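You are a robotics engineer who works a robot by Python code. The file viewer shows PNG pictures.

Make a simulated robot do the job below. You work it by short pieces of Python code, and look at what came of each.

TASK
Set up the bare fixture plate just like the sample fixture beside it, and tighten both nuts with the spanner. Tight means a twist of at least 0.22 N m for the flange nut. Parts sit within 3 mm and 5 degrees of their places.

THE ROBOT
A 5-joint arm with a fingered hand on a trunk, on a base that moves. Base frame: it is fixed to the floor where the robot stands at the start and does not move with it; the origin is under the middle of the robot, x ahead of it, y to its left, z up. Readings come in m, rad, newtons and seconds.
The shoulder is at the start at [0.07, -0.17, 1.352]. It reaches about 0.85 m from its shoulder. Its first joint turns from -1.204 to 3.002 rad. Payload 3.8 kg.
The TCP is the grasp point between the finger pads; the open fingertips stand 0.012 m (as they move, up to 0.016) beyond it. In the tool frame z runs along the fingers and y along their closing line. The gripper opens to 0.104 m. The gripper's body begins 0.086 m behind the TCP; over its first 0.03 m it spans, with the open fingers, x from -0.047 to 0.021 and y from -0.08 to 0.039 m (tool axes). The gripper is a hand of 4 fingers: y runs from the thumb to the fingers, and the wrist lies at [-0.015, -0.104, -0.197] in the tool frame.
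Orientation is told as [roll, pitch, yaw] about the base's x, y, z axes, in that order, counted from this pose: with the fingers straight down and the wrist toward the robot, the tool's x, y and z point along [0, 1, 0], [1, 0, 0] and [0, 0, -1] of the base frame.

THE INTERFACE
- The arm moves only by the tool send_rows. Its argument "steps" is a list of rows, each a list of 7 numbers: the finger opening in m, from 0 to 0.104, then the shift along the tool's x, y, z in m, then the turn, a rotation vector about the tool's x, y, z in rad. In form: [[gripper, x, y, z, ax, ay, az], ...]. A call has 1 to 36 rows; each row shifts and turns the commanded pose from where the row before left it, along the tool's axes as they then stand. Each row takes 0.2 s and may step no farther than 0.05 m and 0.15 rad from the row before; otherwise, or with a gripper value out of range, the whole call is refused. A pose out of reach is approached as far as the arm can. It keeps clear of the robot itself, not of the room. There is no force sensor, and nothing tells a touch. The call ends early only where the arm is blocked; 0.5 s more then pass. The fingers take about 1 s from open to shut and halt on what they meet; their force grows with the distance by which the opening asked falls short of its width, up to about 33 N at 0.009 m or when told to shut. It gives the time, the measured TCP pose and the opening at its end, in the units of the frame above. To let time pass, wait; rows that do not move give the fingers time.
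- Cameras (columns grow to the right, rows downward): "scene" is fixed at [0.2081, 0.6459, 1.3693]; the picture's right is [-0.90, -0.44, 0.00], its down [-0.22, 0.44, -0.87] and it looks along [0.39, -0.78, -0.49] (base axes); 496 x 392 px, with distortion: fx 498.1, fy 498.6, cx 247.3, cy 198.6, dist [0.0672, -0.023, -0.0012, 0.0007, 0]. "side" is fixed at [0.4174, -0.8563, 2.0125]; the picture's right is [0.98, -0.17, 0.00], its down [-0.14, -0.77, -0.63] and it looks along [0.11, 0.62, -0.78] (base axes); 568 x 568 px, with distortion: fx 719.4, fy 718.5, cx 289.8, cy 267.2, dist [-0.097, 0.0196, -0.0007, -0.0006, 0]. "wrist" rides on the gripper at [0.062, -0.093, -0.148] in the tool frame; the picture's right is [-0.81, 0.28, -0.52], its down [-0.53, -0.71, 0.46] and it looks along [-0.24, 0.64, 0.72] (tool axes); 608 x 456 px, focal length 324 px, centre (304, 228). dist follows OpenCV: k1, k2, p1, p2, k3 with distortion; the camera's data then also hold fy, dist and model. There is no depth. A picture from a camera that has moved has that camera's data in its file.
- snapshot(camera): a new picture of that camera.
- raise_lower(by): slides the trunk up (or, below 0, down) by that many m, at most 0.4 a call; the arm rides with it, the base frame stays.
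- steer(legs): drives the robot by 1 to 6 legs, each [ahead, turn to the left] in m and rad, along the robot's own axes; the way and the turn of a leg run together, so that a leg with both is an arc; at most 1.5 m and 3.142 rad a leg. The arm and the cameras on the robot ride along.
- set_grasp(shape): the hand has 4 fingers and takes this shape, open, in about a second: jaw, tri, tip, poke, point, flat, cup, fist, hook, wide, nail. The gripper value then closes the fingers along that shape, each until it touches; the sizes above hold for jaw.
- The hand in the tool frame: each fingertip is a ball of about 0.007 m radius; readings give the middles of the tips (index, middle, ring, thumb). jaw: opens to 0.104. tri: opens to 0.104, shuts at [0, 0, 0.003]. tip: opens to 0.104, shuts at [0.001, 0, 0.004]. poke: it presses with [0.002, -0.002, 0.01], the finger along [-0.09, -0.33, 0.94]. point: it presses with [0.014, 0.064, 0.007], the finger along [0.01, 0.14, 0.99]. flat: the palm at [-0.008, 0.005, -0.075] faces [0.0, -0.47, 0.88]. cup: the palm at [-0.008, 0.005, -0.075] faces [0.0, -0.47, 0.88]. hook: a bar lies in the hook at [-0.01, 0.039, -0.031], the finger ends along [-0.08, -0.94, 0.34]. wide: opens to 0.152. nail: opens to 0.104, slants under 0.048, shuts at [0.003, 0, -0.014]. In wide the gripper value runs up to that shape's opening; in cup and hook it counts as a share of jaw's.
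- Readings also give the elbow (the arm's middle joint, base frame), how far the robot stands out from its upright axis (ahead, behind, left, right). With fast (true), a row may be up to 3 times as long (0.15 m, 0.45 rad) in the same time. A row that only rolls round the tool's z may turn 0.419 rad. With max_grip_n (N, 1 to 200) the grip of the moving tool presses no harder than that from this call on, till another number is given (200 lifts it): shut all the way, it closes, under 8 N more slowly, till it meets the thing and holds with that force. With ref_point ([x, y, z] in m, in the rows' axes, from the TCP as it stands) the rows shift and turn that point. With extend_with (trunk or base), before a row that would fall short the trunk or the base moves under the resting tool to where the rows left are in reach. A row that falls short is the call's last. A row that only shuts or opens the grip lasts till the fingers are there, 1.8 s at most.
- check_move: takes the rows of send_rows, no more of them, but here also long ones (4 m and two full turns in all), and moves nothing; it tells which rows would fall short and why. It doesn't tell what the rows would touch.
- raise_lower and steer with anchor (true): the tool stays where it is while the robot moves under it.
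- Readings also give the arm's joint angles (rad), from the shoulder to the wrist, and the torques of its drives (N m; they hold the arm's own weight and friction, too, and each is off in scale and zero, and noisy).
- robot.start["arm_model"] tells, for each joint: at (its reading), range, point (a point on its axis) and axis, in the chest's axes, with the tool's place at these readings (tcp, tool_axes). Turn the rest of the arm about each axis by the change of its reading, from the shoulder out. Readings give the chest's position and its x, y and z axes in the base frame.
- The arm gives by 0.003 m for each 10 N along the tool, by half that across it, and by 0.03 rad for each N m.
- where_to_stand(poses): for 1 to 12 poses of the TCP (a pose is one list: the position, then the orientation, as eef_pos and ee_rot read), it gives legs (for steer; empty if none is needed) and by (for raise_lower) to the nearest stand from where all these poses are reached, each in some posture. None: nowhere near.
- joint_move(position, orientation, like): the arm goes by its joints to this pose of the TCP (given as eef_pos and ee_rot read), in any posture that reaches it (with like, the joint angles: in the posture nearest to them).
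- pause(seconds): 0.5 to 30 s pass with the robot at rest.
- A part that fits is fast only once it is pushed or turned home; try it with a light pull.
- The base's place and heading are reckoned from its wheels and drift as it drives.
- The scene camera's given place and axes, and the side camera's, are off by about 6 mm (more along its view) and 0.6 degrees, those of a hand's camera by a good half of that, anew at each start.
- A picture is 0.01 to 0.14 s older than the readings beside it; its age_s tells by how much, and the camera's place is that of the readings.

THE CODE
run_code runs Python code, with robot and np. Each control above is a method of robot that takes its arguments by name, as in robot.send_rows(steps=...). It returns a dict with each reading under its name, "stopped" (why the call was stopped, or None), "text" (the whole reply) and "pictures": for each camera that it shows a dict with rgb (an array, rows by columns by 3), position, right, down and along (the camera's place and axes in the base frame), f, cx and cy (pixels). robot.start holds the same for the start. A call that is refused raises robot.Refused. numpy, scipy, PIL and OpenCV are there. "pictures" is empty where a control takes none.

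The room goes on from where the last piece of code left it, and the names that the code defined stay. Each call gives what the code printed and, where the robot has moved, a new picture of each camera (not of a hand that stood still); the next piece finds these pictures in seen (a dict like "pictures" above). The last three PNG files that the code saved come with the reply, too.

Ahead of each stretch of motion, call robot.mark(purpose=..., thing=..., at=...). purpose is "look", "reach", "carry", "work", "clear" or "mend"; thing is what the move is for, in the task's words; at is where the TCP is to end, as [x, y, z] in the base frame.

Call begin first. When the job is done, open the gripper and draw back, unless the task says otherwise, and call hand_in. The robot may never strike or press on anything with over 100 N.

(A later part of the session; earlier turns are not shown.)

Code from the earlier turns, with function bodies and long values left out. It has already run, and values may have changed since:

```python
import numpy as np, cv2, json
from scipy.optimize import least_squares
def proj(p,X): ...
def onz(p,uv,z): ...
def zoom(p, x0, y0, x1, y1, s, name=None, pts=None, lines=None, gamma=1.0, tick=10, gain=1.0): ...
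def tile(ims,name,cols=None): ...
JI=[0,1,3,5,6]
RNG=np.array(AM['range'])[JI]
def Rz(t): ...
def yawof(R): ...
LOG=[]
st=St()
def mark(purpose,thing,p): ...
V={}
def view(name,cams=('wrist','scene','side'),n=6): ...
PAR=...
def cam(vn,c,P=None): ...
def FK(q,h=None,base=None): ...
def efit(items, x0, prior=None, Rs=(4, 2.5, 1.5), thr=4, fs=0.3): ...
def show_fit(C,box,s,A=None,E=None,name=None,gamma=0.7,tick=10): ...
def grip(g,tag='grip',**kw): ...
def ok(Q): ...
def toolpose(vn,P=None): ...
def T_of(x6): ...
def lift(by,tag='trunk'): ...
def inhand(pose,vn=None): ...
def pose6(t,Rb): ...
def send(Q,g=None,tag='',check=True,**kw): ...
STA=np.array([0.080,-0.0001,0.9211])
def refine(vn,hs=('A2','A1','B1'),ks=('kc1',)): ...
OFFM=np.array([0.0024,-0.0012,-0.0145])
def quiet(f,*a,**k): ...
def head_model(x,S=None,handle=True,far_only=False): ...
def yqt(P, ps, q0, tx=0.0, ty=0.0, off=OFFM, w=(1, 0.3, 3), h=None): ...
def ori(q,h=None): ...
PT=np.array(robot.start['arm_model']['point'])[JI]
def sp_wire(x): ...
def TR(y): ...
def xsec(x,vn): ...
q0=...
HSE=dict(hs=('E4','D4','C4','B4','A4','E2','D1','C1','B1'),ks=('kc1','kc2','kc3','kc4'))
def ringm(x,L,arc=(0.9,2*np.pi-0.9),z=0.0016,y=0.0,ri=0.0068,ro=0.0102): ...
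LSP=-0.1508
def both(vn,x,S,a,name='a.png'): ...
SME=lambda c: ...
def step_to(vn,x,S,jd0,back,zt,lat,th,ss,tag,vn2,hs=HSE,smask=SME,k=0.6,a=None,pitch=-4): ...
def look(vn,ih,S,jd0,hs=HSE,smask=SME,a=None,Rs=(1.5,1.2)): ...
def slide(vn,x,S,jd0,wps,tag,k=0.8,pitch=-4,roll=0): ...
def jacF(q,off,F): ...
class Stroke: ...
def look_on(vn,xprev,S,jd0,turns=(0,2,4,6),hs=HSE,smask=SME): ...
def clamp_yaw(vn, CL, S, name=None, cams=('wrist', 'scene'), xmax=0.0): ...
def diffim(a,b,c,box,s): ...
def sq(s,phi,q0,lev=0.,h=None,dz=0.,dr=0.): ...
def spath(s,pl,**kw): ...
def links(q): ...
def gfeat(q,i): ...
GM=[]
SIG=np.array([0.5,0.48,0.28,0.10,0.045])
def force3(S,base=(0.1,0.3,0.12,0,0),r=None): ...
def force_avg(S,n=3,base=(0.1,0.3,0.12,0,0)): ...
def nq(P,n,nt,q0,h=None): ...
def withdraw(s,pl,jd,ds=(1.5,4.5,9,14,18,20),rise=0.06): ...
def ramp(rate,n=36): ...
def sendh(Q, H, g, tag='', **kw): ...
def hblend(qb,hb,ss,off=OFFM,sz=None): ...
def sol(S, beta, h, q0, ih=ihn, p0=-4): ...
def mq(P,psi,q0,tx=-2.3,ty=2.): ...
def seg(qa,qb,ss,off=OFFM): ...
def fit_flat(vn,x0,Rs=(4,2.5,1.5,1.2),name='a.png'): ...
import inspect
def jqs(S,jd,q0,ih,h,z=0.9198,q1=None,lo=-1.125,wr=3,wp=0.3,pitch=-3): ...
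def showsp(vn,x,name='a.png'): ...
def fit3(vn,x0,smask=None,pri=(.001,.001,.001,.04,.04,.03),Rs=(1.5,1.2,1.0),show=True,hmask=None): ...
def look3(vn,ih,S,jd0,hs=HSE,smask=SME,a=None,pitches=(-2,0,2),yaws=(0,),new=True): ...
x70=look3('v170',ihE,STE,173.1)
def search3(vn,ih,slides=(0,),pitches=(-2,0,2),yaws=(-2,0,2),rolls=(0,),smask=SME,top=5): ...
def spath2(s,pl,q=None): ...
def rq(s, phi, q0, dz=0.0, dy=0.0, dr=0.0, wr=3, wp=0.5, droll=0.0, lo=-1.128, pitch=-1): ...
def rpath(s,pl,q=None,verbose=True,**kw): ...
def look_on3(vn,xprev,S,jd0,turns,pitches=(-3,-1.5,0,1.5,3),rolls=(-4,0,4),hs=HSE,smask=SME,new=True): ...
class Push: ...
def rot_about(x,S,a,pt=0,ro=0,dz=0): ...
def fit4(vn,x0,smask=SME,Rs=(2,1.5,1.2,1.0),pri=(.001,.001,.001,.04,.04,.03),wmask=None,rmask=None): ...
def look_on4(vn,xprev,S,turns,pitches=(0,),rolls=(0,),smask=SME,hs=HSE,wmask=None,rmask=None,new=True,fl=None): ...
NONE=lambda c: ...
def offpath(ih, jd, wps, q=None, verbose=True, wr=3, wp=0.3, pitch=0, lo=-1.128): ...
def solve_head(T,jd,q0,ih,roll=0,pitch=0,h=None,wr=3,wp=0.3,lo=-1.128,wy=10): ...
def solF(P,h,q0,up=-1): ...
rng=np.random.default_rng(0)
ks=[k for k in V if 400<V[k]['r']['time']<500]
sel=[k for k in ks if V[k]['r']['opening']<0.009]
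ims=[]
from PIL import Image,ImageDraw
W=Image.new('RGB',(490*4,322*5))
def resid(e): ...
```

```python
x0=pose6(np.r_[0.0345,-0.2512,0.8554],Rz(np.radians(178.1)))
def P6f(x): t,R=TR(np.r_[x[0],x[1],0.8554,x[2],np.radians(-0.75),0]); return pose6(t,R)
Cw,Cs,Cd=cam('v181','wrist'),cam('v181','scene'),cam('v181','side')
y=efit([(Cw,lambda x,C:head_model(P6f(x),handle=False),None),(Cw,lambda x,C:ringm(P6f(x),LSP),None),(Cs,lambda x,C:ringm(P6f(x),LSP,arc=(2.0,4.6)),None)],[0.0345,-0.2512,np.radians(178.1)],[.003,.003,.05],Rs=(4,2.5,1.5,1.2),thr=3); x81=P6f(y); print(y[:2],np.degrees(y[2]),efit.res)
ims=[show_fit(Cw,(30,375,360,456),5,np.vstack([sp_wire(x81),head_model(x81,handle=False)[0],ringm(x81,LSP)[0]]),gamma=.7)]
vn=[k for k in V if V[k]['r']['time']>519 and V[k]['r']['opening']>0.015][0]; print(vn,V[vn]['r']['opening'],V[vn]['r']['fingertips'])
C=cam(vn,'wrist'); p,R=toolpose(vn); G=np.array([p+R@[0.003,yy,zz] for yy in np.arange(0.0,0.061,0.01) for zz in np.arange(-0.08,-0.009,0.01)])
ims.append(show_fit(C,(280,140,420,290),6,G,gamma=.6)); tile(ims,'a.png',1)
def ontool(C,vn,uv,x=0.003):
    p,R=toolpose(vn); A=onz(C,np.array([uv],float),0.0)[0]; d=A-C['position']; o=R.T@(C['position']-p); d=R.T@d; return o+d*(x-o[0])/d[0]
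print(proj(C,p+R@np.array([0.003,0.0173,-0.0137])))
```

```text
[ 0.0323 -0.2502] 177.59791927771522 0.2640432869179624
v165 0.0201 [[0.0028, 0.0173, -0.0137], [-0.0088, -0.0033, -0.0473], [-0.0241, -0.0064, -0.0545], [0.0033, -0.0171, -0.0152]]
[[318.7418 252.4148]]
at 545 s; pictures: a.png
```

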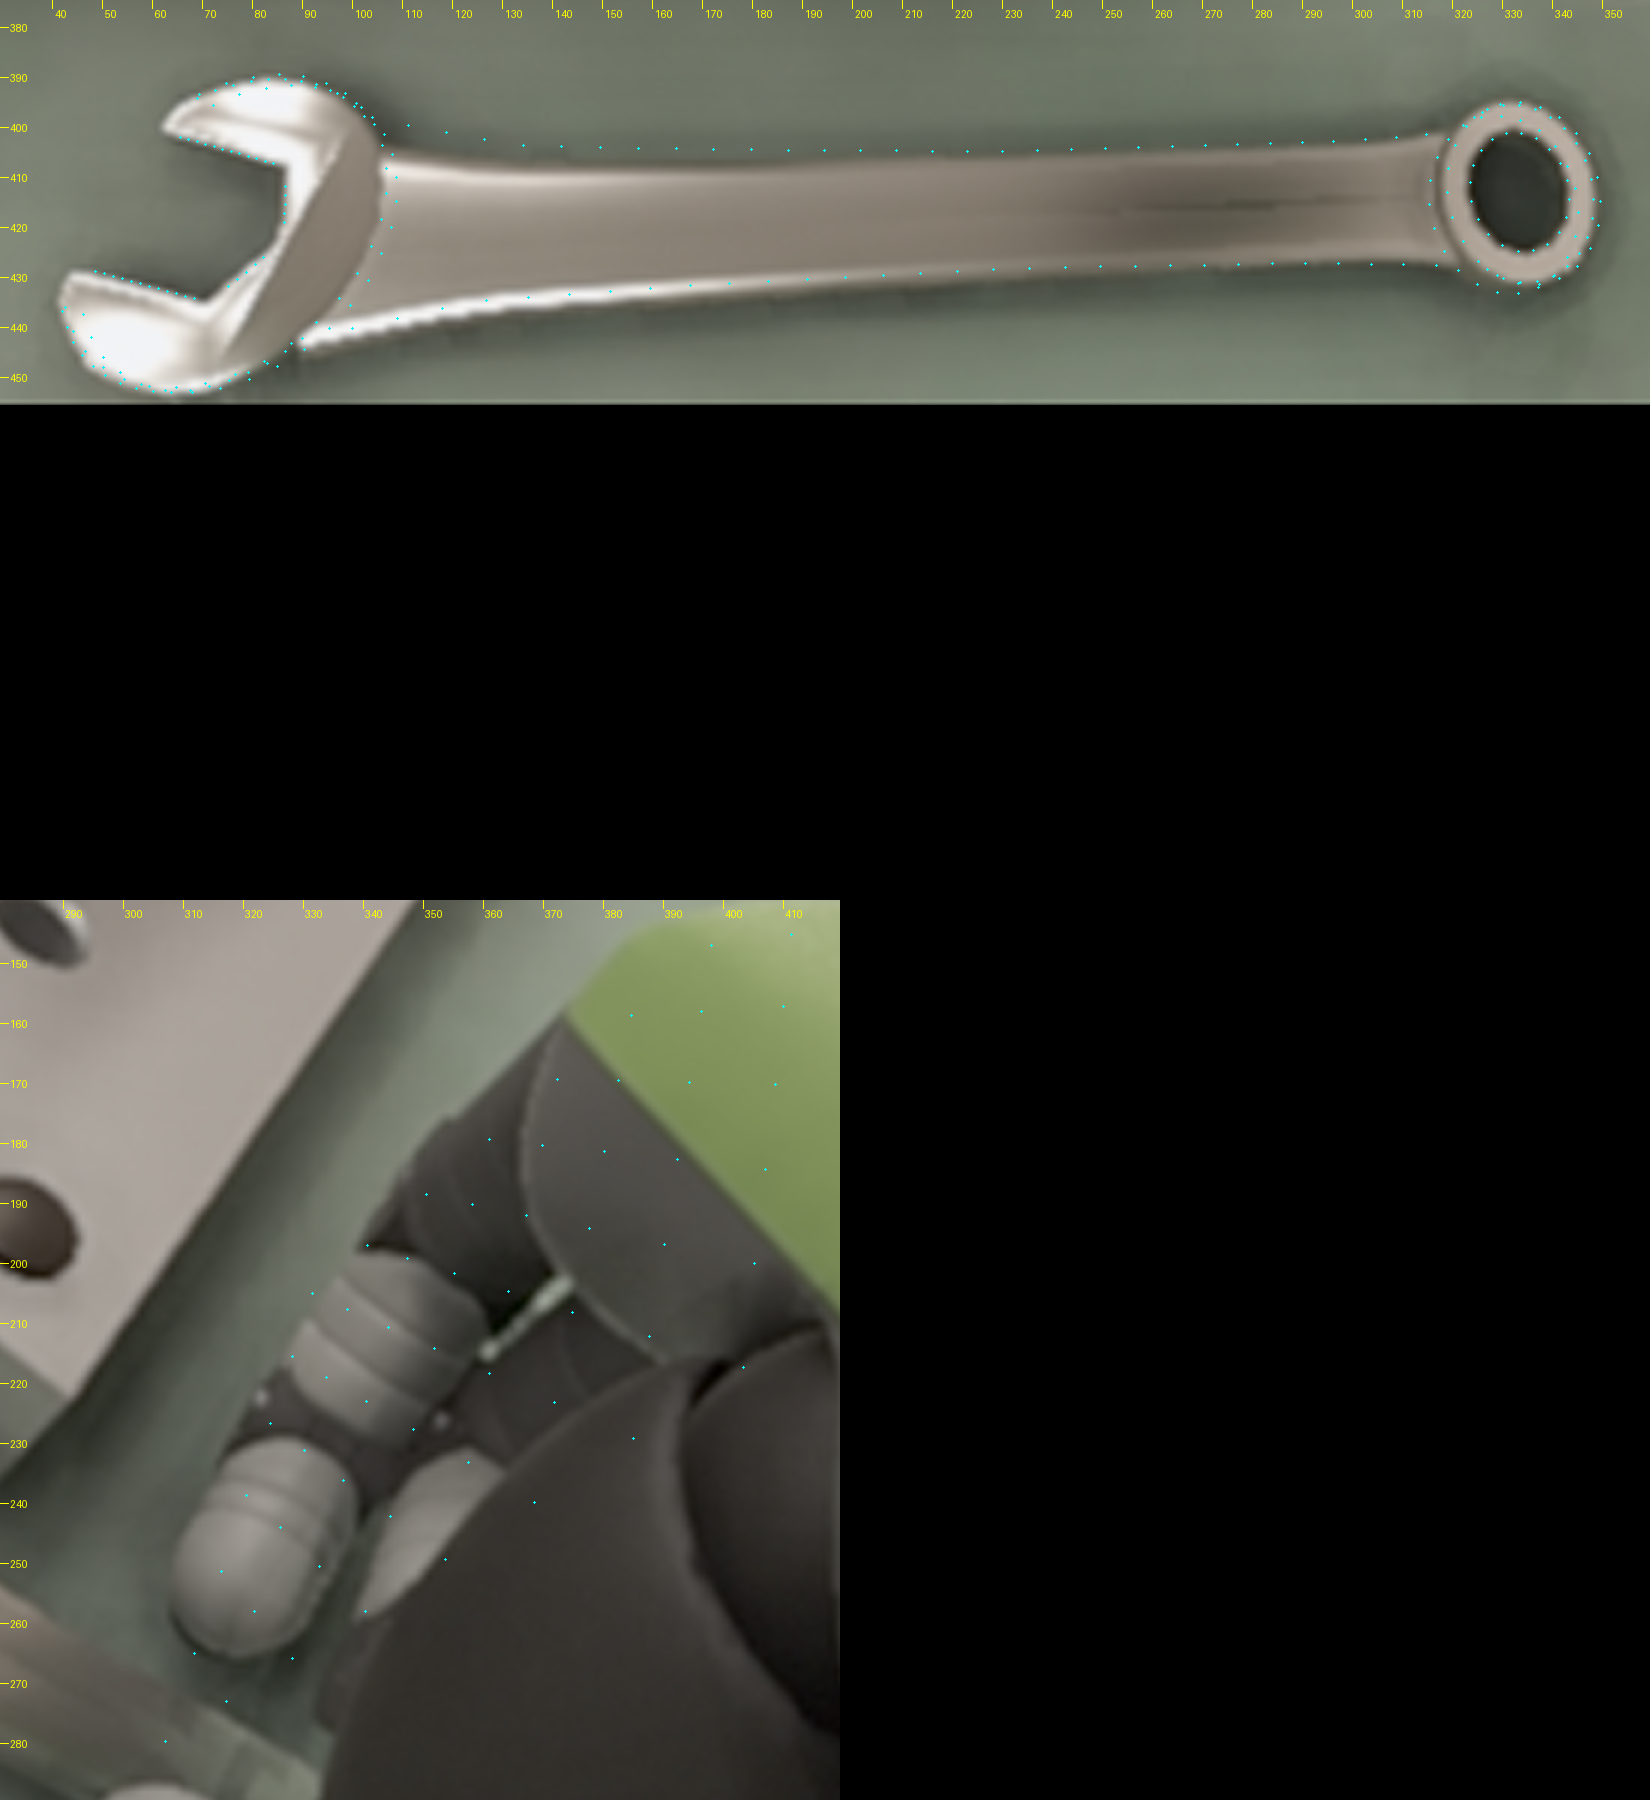

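```python
c_=[]
for k in V:
    r=V[k].get('r',{})
    if r.get('shape')=='nail' and r.get('opening',1)<0.03:
        try:
            p,R=toolpose(k)
            for c in ('scene','side'):
                if c in V[k]:
                    d=p-cam(k,c)['position']; n=np.linalg.norm(d); c_.append((abs(R[:,0]@d/n),k,c,r['opening'],n,R[:,0]@d/n))
        except Exception as e: pass
c_.sort(reverse=True); print([(round(a[5],2),)+a[1:4] for a in c_[:12]])
ims=[]; seen_=set()
for a in c_[:30]:
    k,c=a[1],a[2]; key=round(V[k]['r']['time']/6)
    if key in seen_: continue
    seen_.add(key); C=cam(k,c); p,R=toolpose(k); G=np.array([p+R@[0.003,yy,zz] for yy in np.arange(-0.06,0.061,0.01) for zz in np.arange(-0.08,0.001,0.01)])
    u,w=proj(C,p+R@[0.003,0,-0.035])[0].round().astype(int); ims.append(show_fit(C,(u-48,w-40,u+48,w+40),10,G,gamma=.55)); print(k,c,a[3],proj(C,np.array([p+R@[0.003,0,0],p+R@[0.003,0.06,0]])).round(1))
    if len(ims)==4: break
tile(ims,'a.png',2)
```

```text
[(np.float64(-0.99), 'v145', 'scene', 0.0237), (np.float64(-0.99), 'v146', 'scene', 0.0237), (np.float64(-0.99), 'v152', 'scene', 0.0076), (np.float64(-0.99), 'v151', 'scene', 0.0076), (np.float64(-0.98), 'v147', 'scene', 0.0237), (np.float64(-0.98), 'v148', 'scene', 0.0075), (np.float64(-0.98), 'v150', 'scene', 0.0083), (np.float64(-0.98), 'v149', 'scene', 0.0138), (np.float64(-0.96), 'v144', 'scene', 0.0237), (np.float64(-0.96), 'v141', 'scene', 0.0056), (np.float64(-0.96), 'v140', 'scene', 0.0056), (np.float64(-0.96), 'v142', 'scene', 0.0056)]
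v145 scene 0.0237 [[185.1 210.1]
 [156.1 231.6]]
v152 scene 0.0076 [[197.3 220.9]
 [168.4 242. ]]
v144 scene 0.0237 [[179.9 142.2]
 [148.6 164.2]]
v141 scene 0.0056 [[192.1 207.4]
 [157.3 213.2]]
at 545 s; pictures: a.png
```

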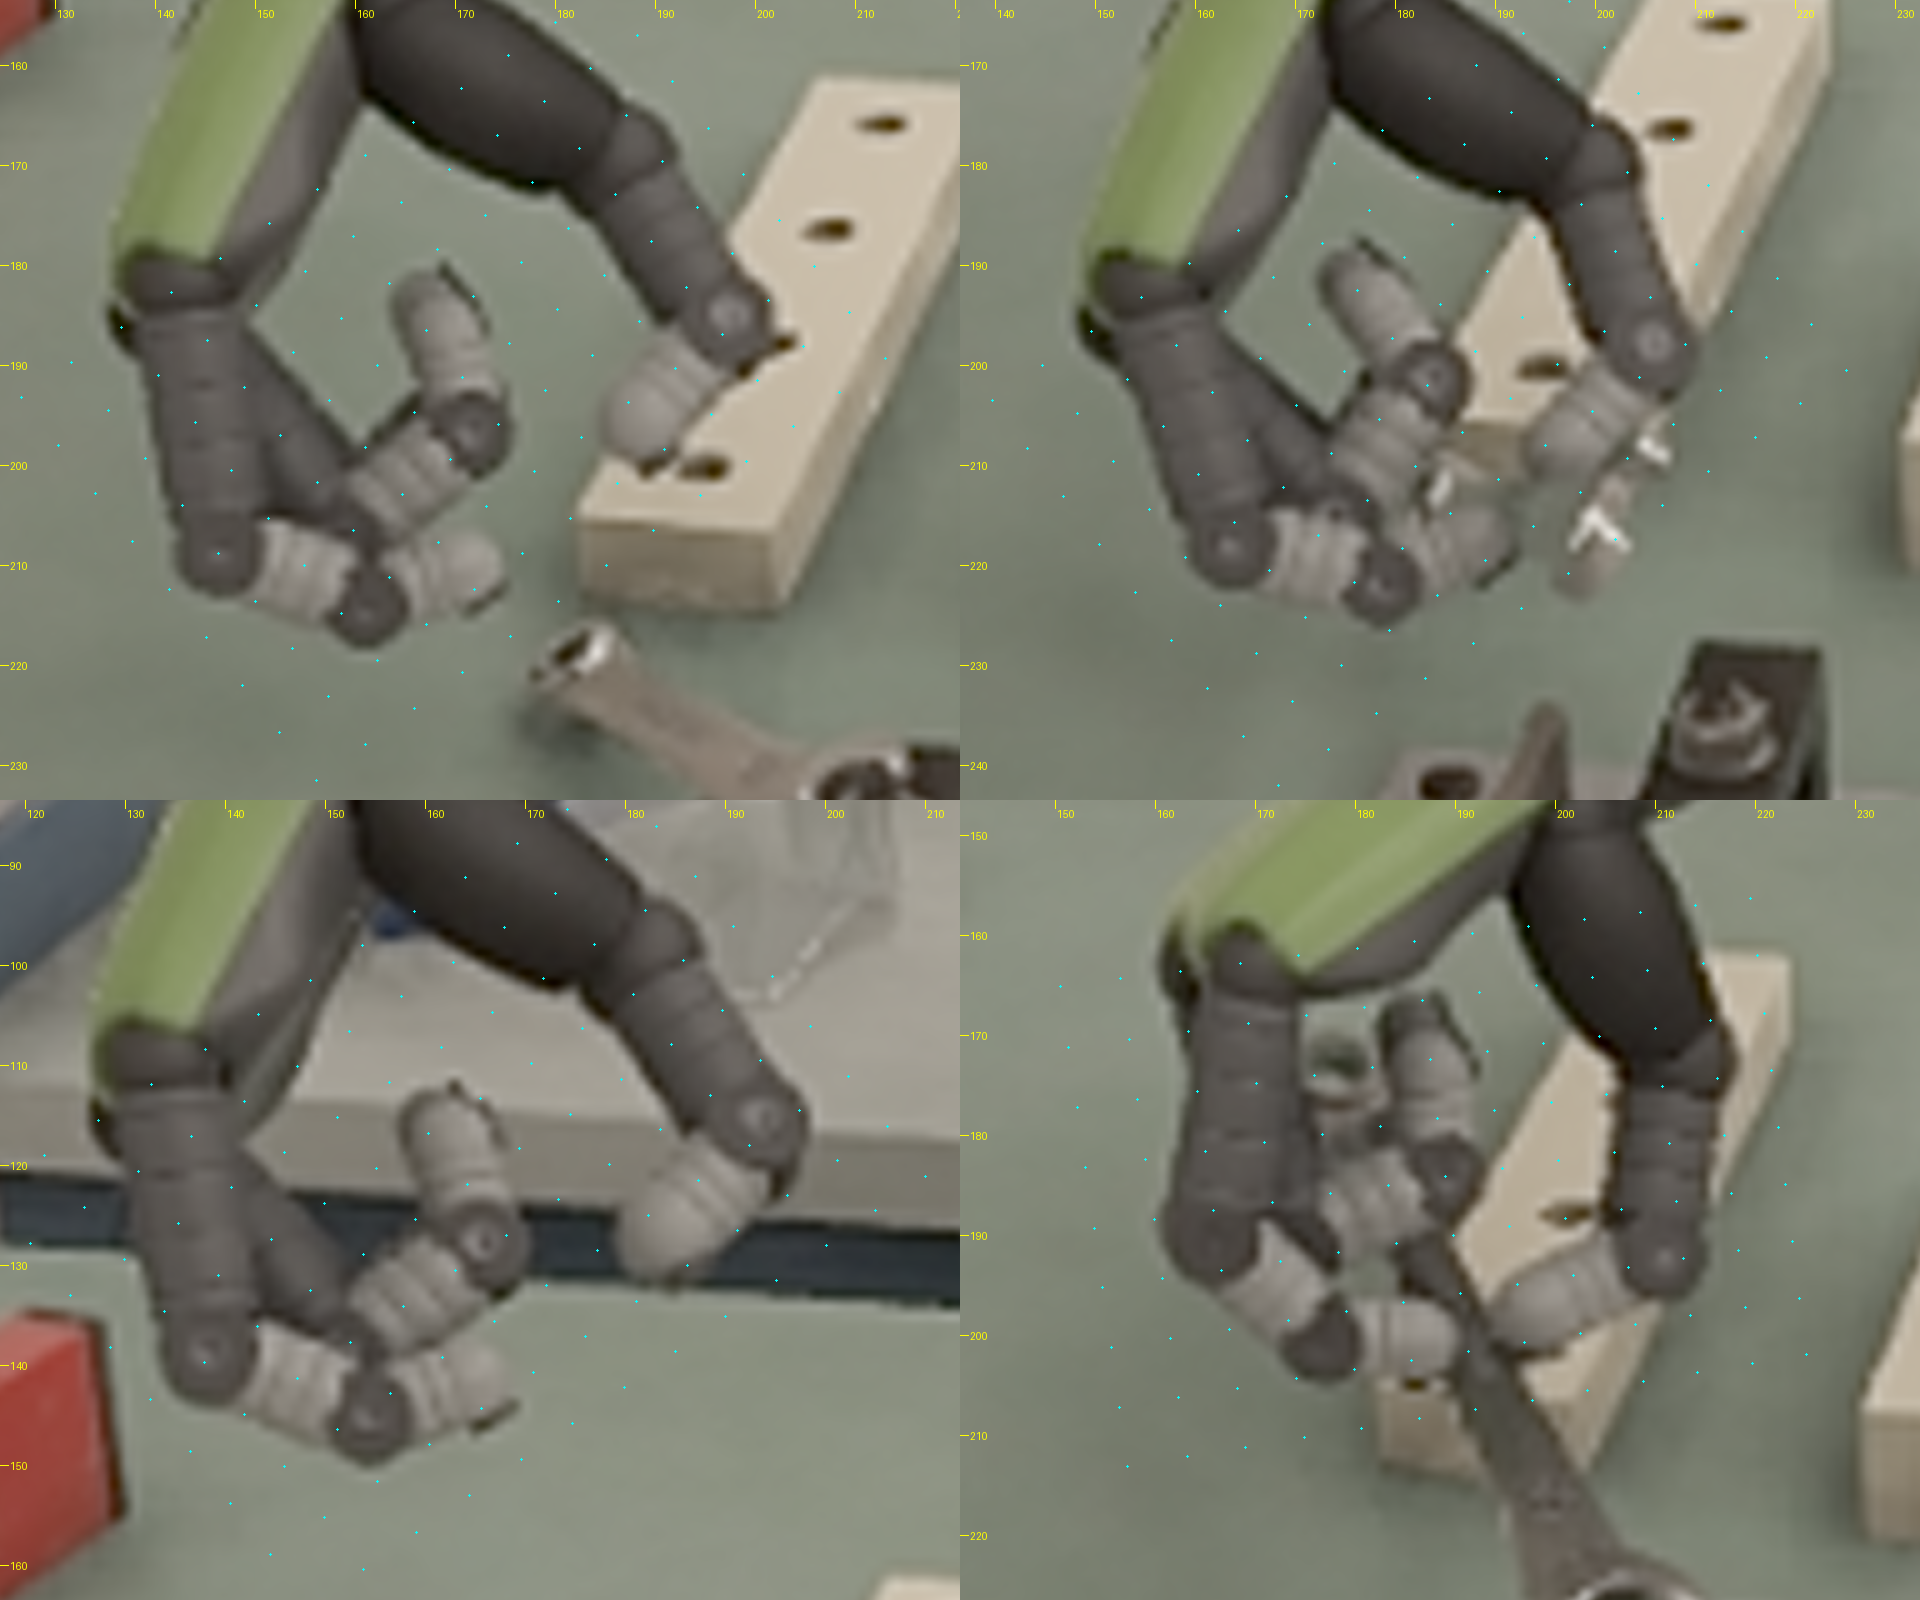

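```python
ihP=inhand(x70,'v170'); print(xsec(x70,'v170'))
ihP=(ihP[0]-ihP[1][:,0]*0.002,ihP[1])
for roll in (0,-4):
  for h in (1.20,1.215,1.23,1.245,1.26):
    q=np.array([-0.9,2.2,1.5,0.7,1.25]); o=[]
    for jd in (199.4,190,180,170,160,150,140):
        q,a=solve_head(np.r_[STA[:2],0.9198],jd,q,ihP,roll,0,h=h); o.append('%5.1f/%4.1f'%(a[1],a[2]))
        if jd==199.4: q0=q.copy()
    print('roll',roll,'h',h,q0.round(2),' '.join(o))
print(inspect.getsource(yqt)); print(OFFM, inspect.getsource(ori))
```

```text
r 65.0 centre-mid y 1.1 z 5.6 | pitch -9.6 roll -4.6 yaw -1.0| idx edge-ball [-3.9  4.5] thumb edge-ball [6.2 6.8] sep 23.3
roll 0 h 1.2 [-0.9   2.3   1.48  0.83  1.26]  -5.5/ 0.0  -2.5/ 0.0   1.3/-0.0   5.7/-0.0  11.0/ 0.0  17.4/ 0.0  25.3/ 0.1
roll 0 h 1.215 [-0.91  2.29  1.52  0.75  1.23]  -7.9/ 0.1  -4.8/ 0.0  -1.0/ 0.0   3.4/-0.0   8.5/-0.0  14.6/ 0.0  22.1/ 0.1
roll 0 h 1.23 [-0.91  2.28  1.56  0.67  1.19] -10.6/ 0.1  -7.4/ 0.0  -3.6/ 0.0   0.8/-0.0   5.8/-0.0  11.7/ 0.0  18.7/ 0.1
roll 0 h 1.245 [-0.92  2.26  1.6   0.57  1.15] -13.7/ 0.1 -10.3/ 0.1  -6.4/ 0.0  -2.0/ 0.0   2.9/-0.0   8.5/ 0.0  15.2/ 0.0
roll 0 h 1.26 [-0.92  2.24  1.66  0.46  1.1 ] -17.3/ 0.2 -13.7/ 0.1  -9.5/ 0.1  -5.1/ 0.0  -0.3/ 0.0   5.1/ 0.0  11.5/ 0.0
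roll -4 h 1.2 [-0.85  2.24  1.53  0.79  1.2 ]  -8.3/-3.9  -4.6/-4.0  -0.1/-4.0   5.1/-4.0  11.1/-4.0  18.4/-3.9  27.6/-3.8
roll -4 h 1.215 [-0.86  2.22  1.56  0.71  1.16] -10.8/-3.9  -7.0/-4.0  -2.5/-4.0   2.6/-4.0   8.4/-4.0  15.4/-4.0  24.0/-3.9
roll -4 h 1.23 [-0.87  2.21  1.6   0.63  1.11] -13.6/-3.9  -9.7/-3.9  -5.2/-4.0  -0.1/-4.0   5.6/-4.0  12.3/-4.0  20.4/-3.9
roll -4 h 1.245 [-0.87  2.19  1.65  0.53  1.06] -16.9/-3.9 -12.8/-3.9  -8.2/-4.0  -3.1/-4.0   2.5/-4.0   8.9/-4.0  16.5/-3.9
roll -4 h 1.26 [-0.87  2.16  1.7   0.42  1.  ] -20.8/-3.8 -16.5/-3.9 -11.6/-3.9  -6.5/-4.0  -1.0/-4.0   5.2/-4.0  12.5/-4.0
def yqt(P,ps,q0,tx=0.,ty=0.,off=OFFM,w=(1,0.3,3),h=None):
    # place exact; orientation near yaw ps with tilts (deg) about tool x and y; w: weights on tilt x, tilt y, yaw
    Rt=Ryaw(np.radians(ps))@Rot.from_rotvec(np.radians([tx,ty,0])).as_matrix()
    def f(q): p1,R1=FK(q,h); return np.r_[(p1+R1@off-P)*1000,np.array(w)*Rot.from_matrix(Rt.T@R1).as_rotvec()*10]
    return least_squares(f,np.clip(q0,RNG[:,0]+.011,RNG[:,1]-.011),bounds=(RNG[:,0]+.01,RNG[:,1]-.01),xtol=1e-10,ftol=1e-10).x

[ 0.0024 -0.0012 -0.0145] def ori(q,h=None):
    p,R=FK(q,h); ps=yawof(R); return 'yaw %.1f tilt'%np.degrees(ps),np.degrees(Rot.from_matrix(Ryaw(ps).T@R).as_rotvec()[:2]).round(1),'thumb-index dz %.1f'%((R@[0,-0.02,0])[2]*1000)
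at 545 s; pictures: none, as the robot has not moved
```

```python
t81,R81=T_of(x81); ring=t81+R81@[LSP,0,0]; print(ring)
hN=1.25
qs=np.array([-1.05,1.7,1.0,1.15,1.1])
qR=yqt(np.r_[ring[:2],0.8605],92,qs,tx=-2.3,ty=2,h=hN,w=(1,0.5,0.5)); print(qR.round(3),ori(qR,hN))
qR2=yqt(np.r_[0.266,-0.236,0.8605],97,qR,tx=-2.3,ty=2,h=hN,w=(1,0.5,0.5)); print(qR2.round(3),ori(qR2,hN))
qB=yqt(np.r_[0.1785,-0.2455,0.8558],96,qR,tx=-2.3,ty=2,h=hN); print(qB.round(3),ori(qB,hN))
qH=yqt(np.r_[ring[:2],0.880],92,qR,tx=-2.3,ty=2,h=hN,w=(1,0.5,0.5)); print(qH.round(3),ori(qH,hN))
Q=seg(st.q,qH,[0.06,0.2,0.4,0.6,0.8,0.94,1.0]); print(ok(Q))
for q in Q: print(q.round(2),(FK(q)[0]+FK(q)[1]@OFFM).round(3))
```

```text
[ 0.183  -0.2565  0.8574]
[-1.033  1.58   0.988  1.042  1.004] ('yaw 92.2 tilt', array([-2.4,  2.5]), 'thumb-index dz -0.8')
[-0.852  1.523  1.058  0.638  0.89 ] ('yaw 84.0 tilt', array([ -1.3, -18.4]), 'thumb-index dz -0.5')
[-1.042  1.596  1.031  1.012  0.947] ('yaw 96.0 tilt', array([-2.2,  0.9]), 'thumb-index dz -0.8')
[-1.044  1.614  0.934  1.156  1.042] ('yaw 93.8 tilt', array([-3. ,  5.8]), 'thumb-index dz -1.1')
every row is in reach
[-0.99  1.52  1.18  0.82  1.43] [ 0.152 -0.208  0.946]
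[-0.99  1.54  1.14  0.87  1.37] [ 0.157 -0.216  0.952]
[-1.01  1.56  1.09  0.95  1.29] [ 0.163 -0.226  0.961]
[-1.02  1.58  1.04  1.02  1.21] [ 0.17  -0.236  0.97 ]
[-1.03  1.6   0.99  1.09  1.13] [ 0.176 -0.246  0.98 ]
[-1.04  1.61  0.95  1.14  1.07] [ 0.181 -0.253  0.986]
[-1.04  1.61  0.93  1.16  1.04] [ 0.183 -0.257  0.989]
at 545 s; pictures: scene, wrist, side
```

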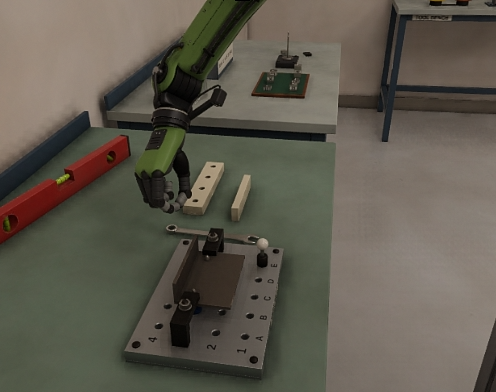

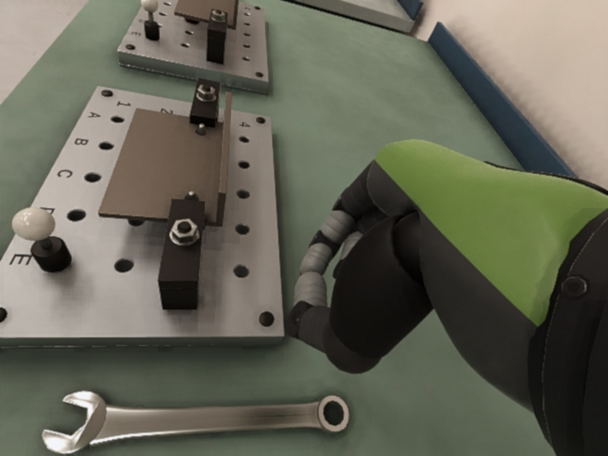

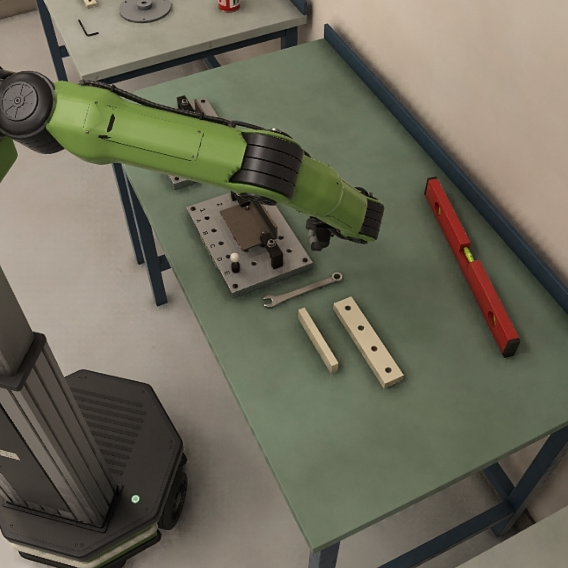

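```python
Cd=cam('v181','side')
for z in (0.851,0.866,0.871): print(z,onz(Cd,np.array([[297.5,309],[304,307],[333,302.5],[351,296],[297.5,317.5],[332.5,308.5]]),z)[:,:2].round(3).tolist())
for hN in (1.29,1.31,1.33):
    print('h',hN)
    for ps in (68,79):
        q=yqt(np.r_[ring[:2],0.8605],ps,qs,tx=-2.3,ty=2,h=hN,w=(1,0.05,3)); print('  ring',q.round(3),ori(q,hN))
    a=np.radians(188.6); B=ring[:2]+0.088*np.array([np.cos(a),np.sin(a)])
    q=yqt(np.r_[B,0.8558],98.6,qs,tx=-2.3,ty=2,h=hN,w=(1,0.05,3)); print('  balance',B.round(4),q.round(3),ori(q,hN))
```

```text
0.851 [[0.077, -0.291], [0.091, -0.292], [0.148, -0.307], [0.188, -0.308], [0.068, -0.309], [0.14, -0.32]]
0.866 [[0.072, -0.3], [0.086, -0.301], [0.142, -0.316], [0.182, -0.318], [0.063, -0.318], [0.134, -0.329]]
0.871 [[0.07, -0.303], [0.084, -0.305], [0.14, -0.319], [0.18, -0.321], [0.061, -0.322], [0.132, -0.332]]
h 1.29
  ring [-0.955  1.445  1.087  0.745  1.264] ('yaw 68.0 tilt', array([-2.3,  5.4]), 'thumb-index dz -0.8')
  ring [-0.97   1.464  1.095  0.766  1.063] ('yaw 79.0 tilt', array([-2.3, -1. ]), 'thumb-index dz -0.8')
  balance [ 0.0959 -0.2697] [-1.142  1.5    1.143  1.02   0.845] ('yaw 98.3 tilt', array([-4.9,  7.1]), 'thumb-index dz -1.7')
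h 1.31
  ring [-0.935  1.399  1.149  0.602  1.16 ] ('yaw 68.0 tilt', array([-2.3, -0.6]), 'thumb-index dz -0.8')
  ring [-0.938  1.403  1.151  0.632  0.946] ('yaw 79.0 tilt', array([-2.3, -7.2]), 'thumb-index dz -0.8')
  balance [ 0.0959 -0.2697] [-1.14   1.474  1.203  0.877  0.77 ] ('yaw 98.6 tilt', array([-2.3,  2.1]), 'thumb-index dz -0.8')
h 1.33
  ring [-0.899  1.335  1.209  0.45   1.029] ('yaw 68.0 tilt', array([-2.3, -7.4]), 'thumb-index dz -0.8')
  ring [-0.888  1.322  1.198  0.502  0.803] ('yaw 79.0 tilt', array([ -2.3, -14. ]), 'thumb-index dz -0.8')
  balance [ 0.0959 -0.2697] [-1.092  1.386  1.247  0.757  0.633] ('yaw 98.6 tilt', array([-2.3, -5.7]), 'thumb-index dz -0.8')
at 545 s; pictures: none, as the robot has not moved
```

```python
Cs=cam('v181','scene')
def tri2(C1,u1,C2,u2):
    so=least_squares(lambda P:np.r_[proj(C1,P)[0]-u1,proj(C2,P)[0]-u2],[0.1,-0.3,0.87]); return so.x.round(4),so.fun.round(1)
tile([zoom(Cs,175,155,260,228,10,gamma=.7),zoom(Cd,288,288,362,335,10,gamma=.8)],'a.png',2)
print(tri2(Cs,[231.5,207.5],Cd,[304,307]),tri2(Cs,[238.5,208],Cd,[297.5,309]),tri2(Cs,[183.5,206],Cd,[351,296]),tri2(Cs,[202.5,207],Cd,[333,302.5]))
hN=1.316
qH=yqt(np.r_[ring[:2],0.885],66,qs,tx=-2.3,ty=2,h=hN,w=(1,0.05,3)); print(qH.round(3),ori(qH,hN))
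Q=seg(st.q,qH,[0.08,0.26,0.5,0.74,0.92,1.0]); print(ok(Q))
for q in Q: print(q.round(2),(FK(q)[0]+FK(q)[1]@OFFM).round(3))
```

```text
(array([ 0.0803, -0.3105,  0.8802]), array([-0.2, -0.1, -0.2,  0.1])) (array([ 0.0666, -0.3097,  0.8808]), array([-0.2, -0.1, -0.2,  0.1])) (array([ 0.1788, -0.3201,  0.869 ]), array([-0.8, -0.3, -0.7,  0.5])) (array([ 0.1396, -0.3193,  0.8705]), array([-0.3, -0.1, -0.3,  0.2]))
[-0.95   1.438  1.089  0.732  1.293] ('yaw 66.0 tilt', array([-2.3,  6.2]), 'thumb-index dz -0.8')
every row is in reach
[-0.98  1.51  1.19  0.79  1.44] [ 0.153 -0.209  0.942]
[-0.98  1.5   1.17  0.78  1.41] [ 0.159 -0.219  0.939]
[-0.97  1.48  1.14  0.77  1.37] [ 0.167 -0.231  0.935]
[-0.96  1.46  1.12  0.75  1.33] [ 0.174 -0.243  0.932]
[-0.95  1.44  1.1   0.74  1.31] [ 0.18  -0.252  0.929]
[-0.95  1.44  1.09  0.73  1.29] [ 0.183 -0.257  0.928]
at 545 s; pictures: scene, wrist, side, a.png
```

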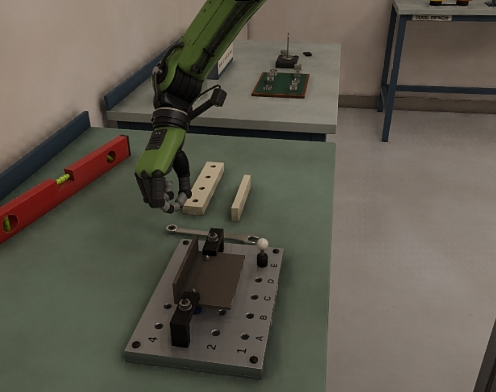

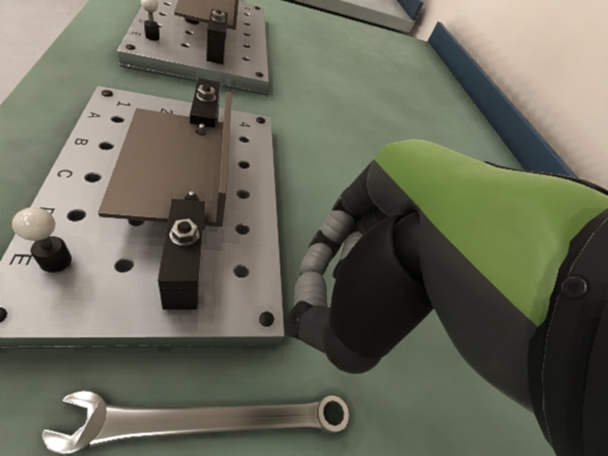

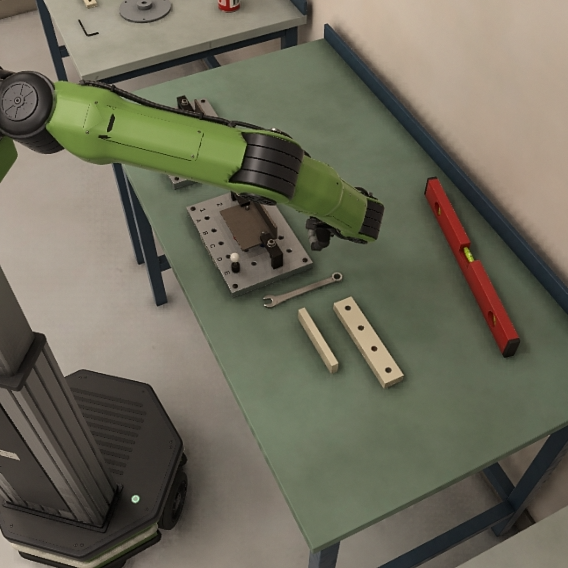

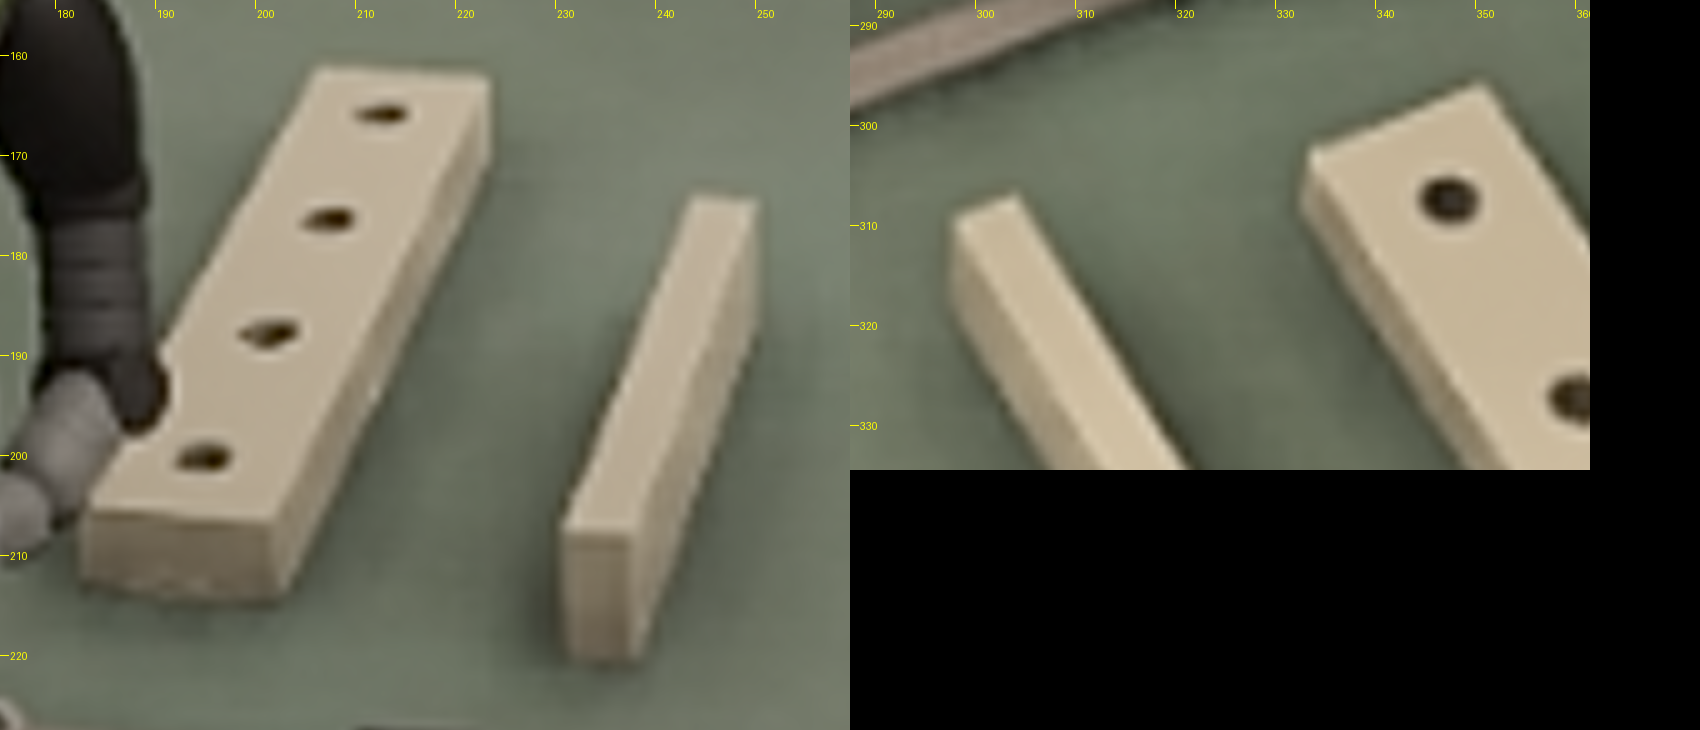

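```python
mark('mend','take the dropped spanner by its ring end',np.r_[ring[:2],0.846])
r=send(Q,[0.008,0.016,0.024,0.031,0.031,0.031],tag='over the ring')
r=lift(hN-st.h)
view('v182'); quiet(refine,'v182',**HSE); print(PAR['Dv182'])
p,R=toolpose('v182'); pm=p+R@OFFM; pc=FK(st.q)[0]+FK(st.q)[1]@OFFM; print('measured mid',pm.round(4),'commanded',pc.round(4),st.r['fingertips'][0],st.r['fingertips'][3])
Cw,Cs=cam('v182','wrist'),cam('v182','scene')
y=efit([(Cw,lambda x,C:head_model(P6f(x),handle=False),None),(Cw,lambda x,C:ringm(P6f(x),LSP),None)],x81[[0,1,5]],[.002,.002,.02],Rs=(3,2,1.2),thr=3); x82=P6f(y); t,Rr=T_of(x82); ring=t+Rr@[LSP,0,0]; print(y[:2],np.degrees(y[2])%360,ring)
show_fit(Cw,(20,150,400,400),4,np.vstack([sp_wire(x82),ringm(x82,LSP)[0]]),name='a.png',gamma=.7)
```

```text
[over the ring] t=546.8 stop=None eef=[0.6711, 0.0387, 0.9129] open=0.0305 dq=[ 0.0009 -0.0026 -0.0031  0.0046  0.0002] chest=[0.0148, 0.0042, 1.3585] odo=[0.0198, 0.0046, 1.198]
   reached-planned mm [-0.4 -0.8 -0.2]
[trunk] t=547.7 stop=None eef=[0.6722, 0.0377, 0.8697] open=0.0305 dq=[ 0.0009 -0.0026 -0.0031  0.0006 -0.0008] chest=[0.0164, 0.0036, 1.3177] odo=[0.0198, 0.0046, 1.198]
[-0.77, 0.17]
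sync: reported-projected [-0.1  0.1  0.1 -0.1 -0.  -0.1] projected-read [ 0.6  0.9 -0.3 -0.6 -0.1  1.5]
[ 0.0001 -0.0004 -0.0008 -0.0014  0.0008  0.0016]
measured mid [ 0.1833 -0.2583  0.8856] commanded [ 0.1829 -0.2569  0.8861] [0.002, 0.0224, -0.0131] [0.0017, -0.0234, -0.015]
[ 0.0323 -0.2499] 177.8394410312426 [ 0.183  -0.2556  0.8574]
at 548 s; pictures: scene, wrist, side, a.png
```

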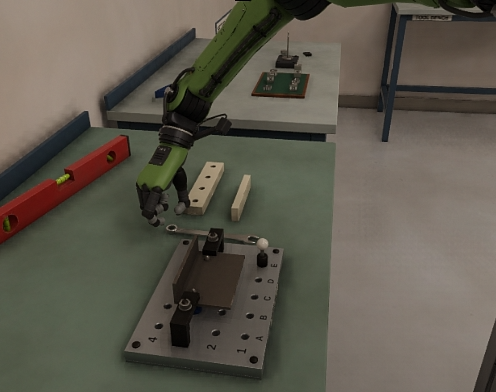

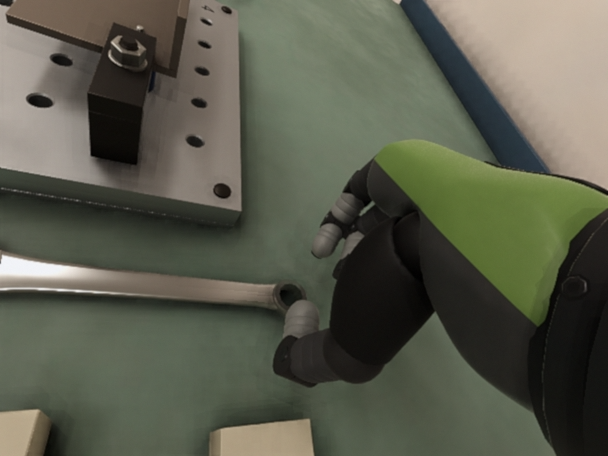

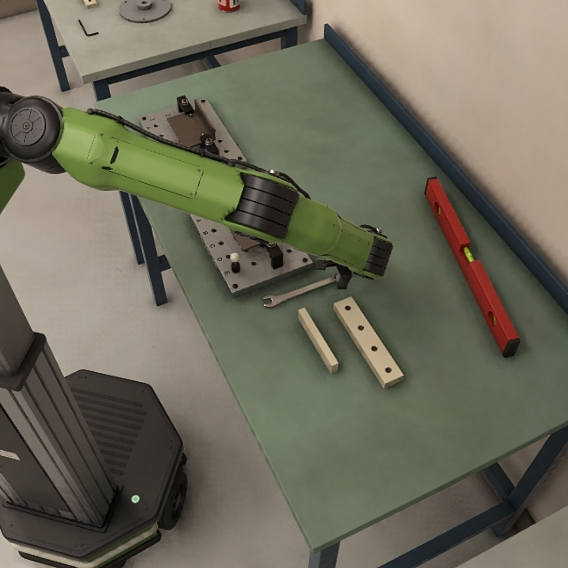

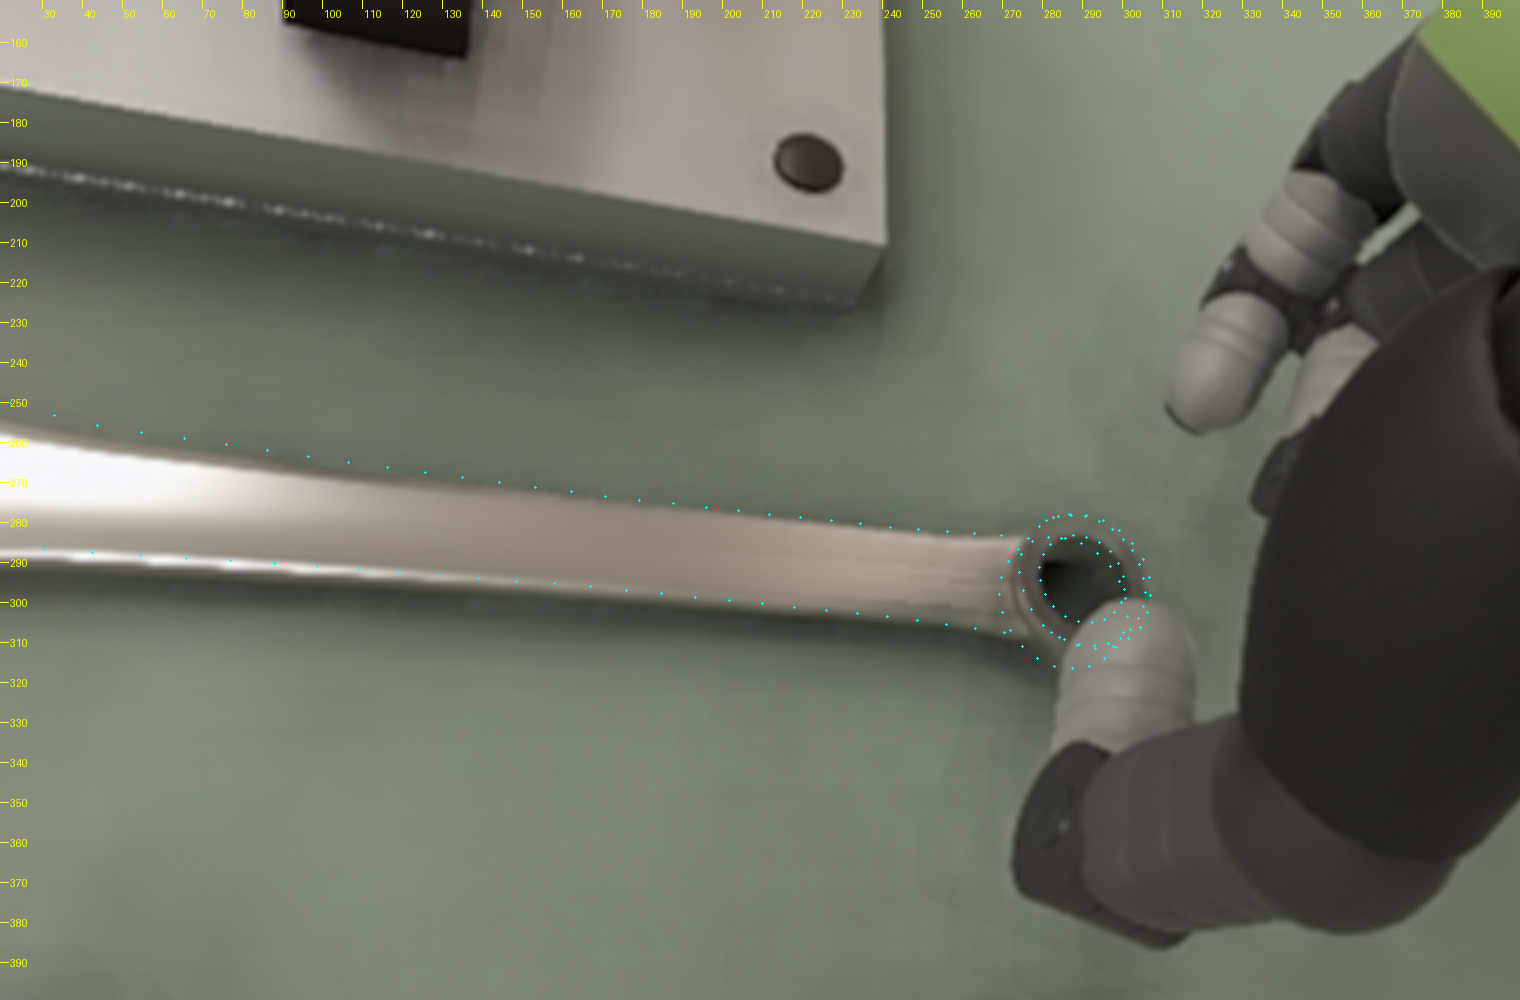

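```python
Pr=np.r_[0.1827,-0.2551,0.8616]
q1_=yqt(Pr,66,st.q,tx=-2.3,ty=2,w=(1,0.05,3)); print(ori(q1_))
Qd=seg(st.q,q1_,[0.2,0.55,0.85,1.0])
r=send(Qd,0.031,tag='down to the ring'); r=grip(0.0,'pinch the ring',max_grip_n=8)
Qs=[]; q=q1_
for a in (1.2,3.5,6.5,9.2,10.8,11.2): q=yqt(Pr,66+a,q,tx=-2.3,ty=2,w=(1,0.05,3)); Qs.append(q)
print(ori(q))
r=send(np.array(Qs),0.0,tag='swing the spanner'); print(r['fingertips'])
view('v183'); quiet(refine,'v183',**HSE); print(PAR['Dv183'])
Cs,Cd=cam('v183','scene'),cam('v183','side')
```

```text
('yaw 66.0 tilt', array([-2.3, -1.5]), 'thumb-index dz -0.8')
[down to the ring] t=549.2 stop=None eef=[0.6736, 0.0387, 0.8461] open=0.0305 dq=[-0.0008 -0.0012 -0.0087  0.0153  0.0004] chest=[0.0158, 0.0046, 1.3167] odo=[0.0198, 0.0046, 1.198]
   reached-planned mm [-0.7 -1.7 -0.4]
[pinch the ring] t=550.7 stop=None eef=[0.6736, 0.0385, 0.8465] open=0.0164 dq=[-0.0008  0.0008 -0.0107  0.0163  0.0014] chest=[0.0156, 0.0045, 1.3168] odo=[0.0198, 0.0046, 1.198]
[[0.0028, 0.0157, -0.0143], [-0.0083, -0.004, -0.0527], [-0.0248, -0.007, -0.0613], [0.0031, -0.0169, -0.0147]]
('yaw 77.2 tilt', array([-2.3, -7.9]), 'thumb-index dz -0.8')
[swing the spanner] t=552.4 stop=None eef=[0.6742, 0.04, 0.8475] open=0.015 dq=[ 0.0017 -0.0061 -0.0027  0.004  -0.0061] chest=[0.0161, 0.0042, 1.318] odo=[0.0198, 0.0046, 1.198]
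   reached-planned mm [-1.1 -1.1  0.3]
[[0.0029, 0.0134, -0.0137], [-0.0093, -0.0025, -0.0551], [-0.0246, -0.0061, -0.0623], [0.0031, -0.0169, -0.0147]]
[-0.0003 -0.0001 -0.0005 -0.0017 -0.0007  0.0019]
at 552 s; pictures: scene, wrist, side
```

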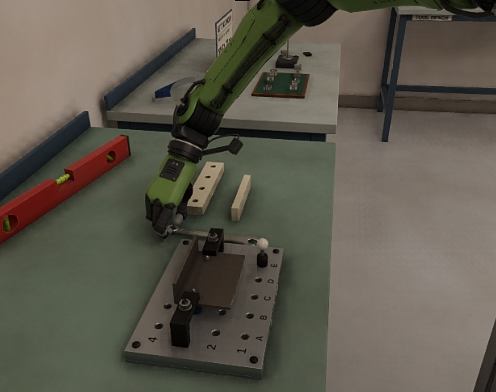

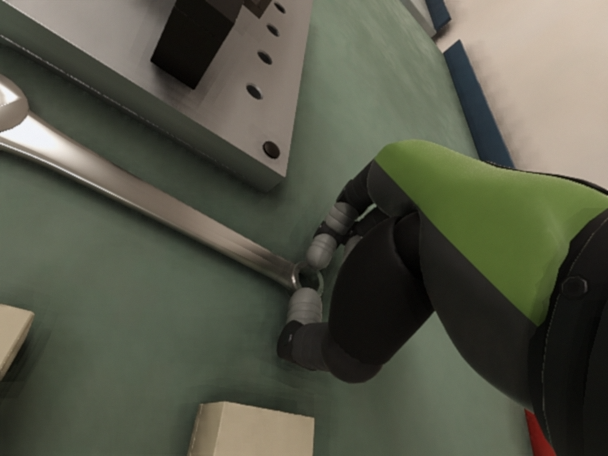

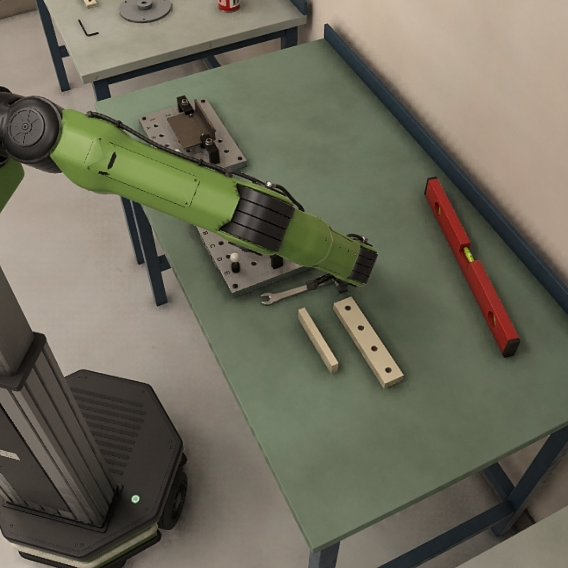

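```python
Cw,Cs,Cd=cam('v183','wrist'),cam('v183','scene'),cam('v183','side')
p,R=toolpose('v183'); print('mid',p+R@OFFM,np.degrees(yawof(R)))
print(onz(Cd,np.array([[268,298.5]]),0.8554),onz(cam('v181','side'),np.array([[270,301.5]]),0.8554))
print(onz(Cw,np.array([[306.5,278],[150,201],[40,140]]),0.8555))
best=None
for a in np.arange(168,178,1.0):
    hd=ring[:2]+0.1508*np.array([np.cos(np.radians(a)),np.sin(np.radians(a))])
    y=efit([(Cd,lambda x,C:head_model(P6f(x),handle=False),None),(Cw,lambda x,C:ringm(P6f(x),LSP),None),(Cw,lambda x,C:head_model(P6f(x),handle=True),None)],np.r_[hd,np.radians(a)],[.003,.003,.03],Rs=(3,2,1.2),thr=3)
    sc=efit.res-0.002*efit.n
    if best is None or sc<best[0]: best=(sc,y,efit.res,efit.n)
y=best[1]; x83=P6f(y); print(y[:2],np.degrees(y[2]),best[2:])
tile([show_fit(Cw,(0,50,360,330),4,np.vstack([sp_wire(x83),ringm(x83,LSP)[0]]),gamma=.7),show_fit(Cd,(245,255,365,320),12,sp_wire(x83),gamma=.7)],'a.png',1)
```

```text
mid [ 0.1813 -0.2564  0.8614] 77.3020794961771
[[ 0.0335 -0.2449  0.8554]] [[ 0.034  -0.2534  0.8554]]
[[ 0.1823 -0.2533  0.8555]
 [ 0.0959 -0.2508  0.8555]
 [ 0.0542 -0.247   0.8555]]
[ 0.0307 -0.2423] 175.3335521253102 (np.float64(0.23165832054502583), 122)
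at 552 s; pictures: none, as the robot has not moved
```

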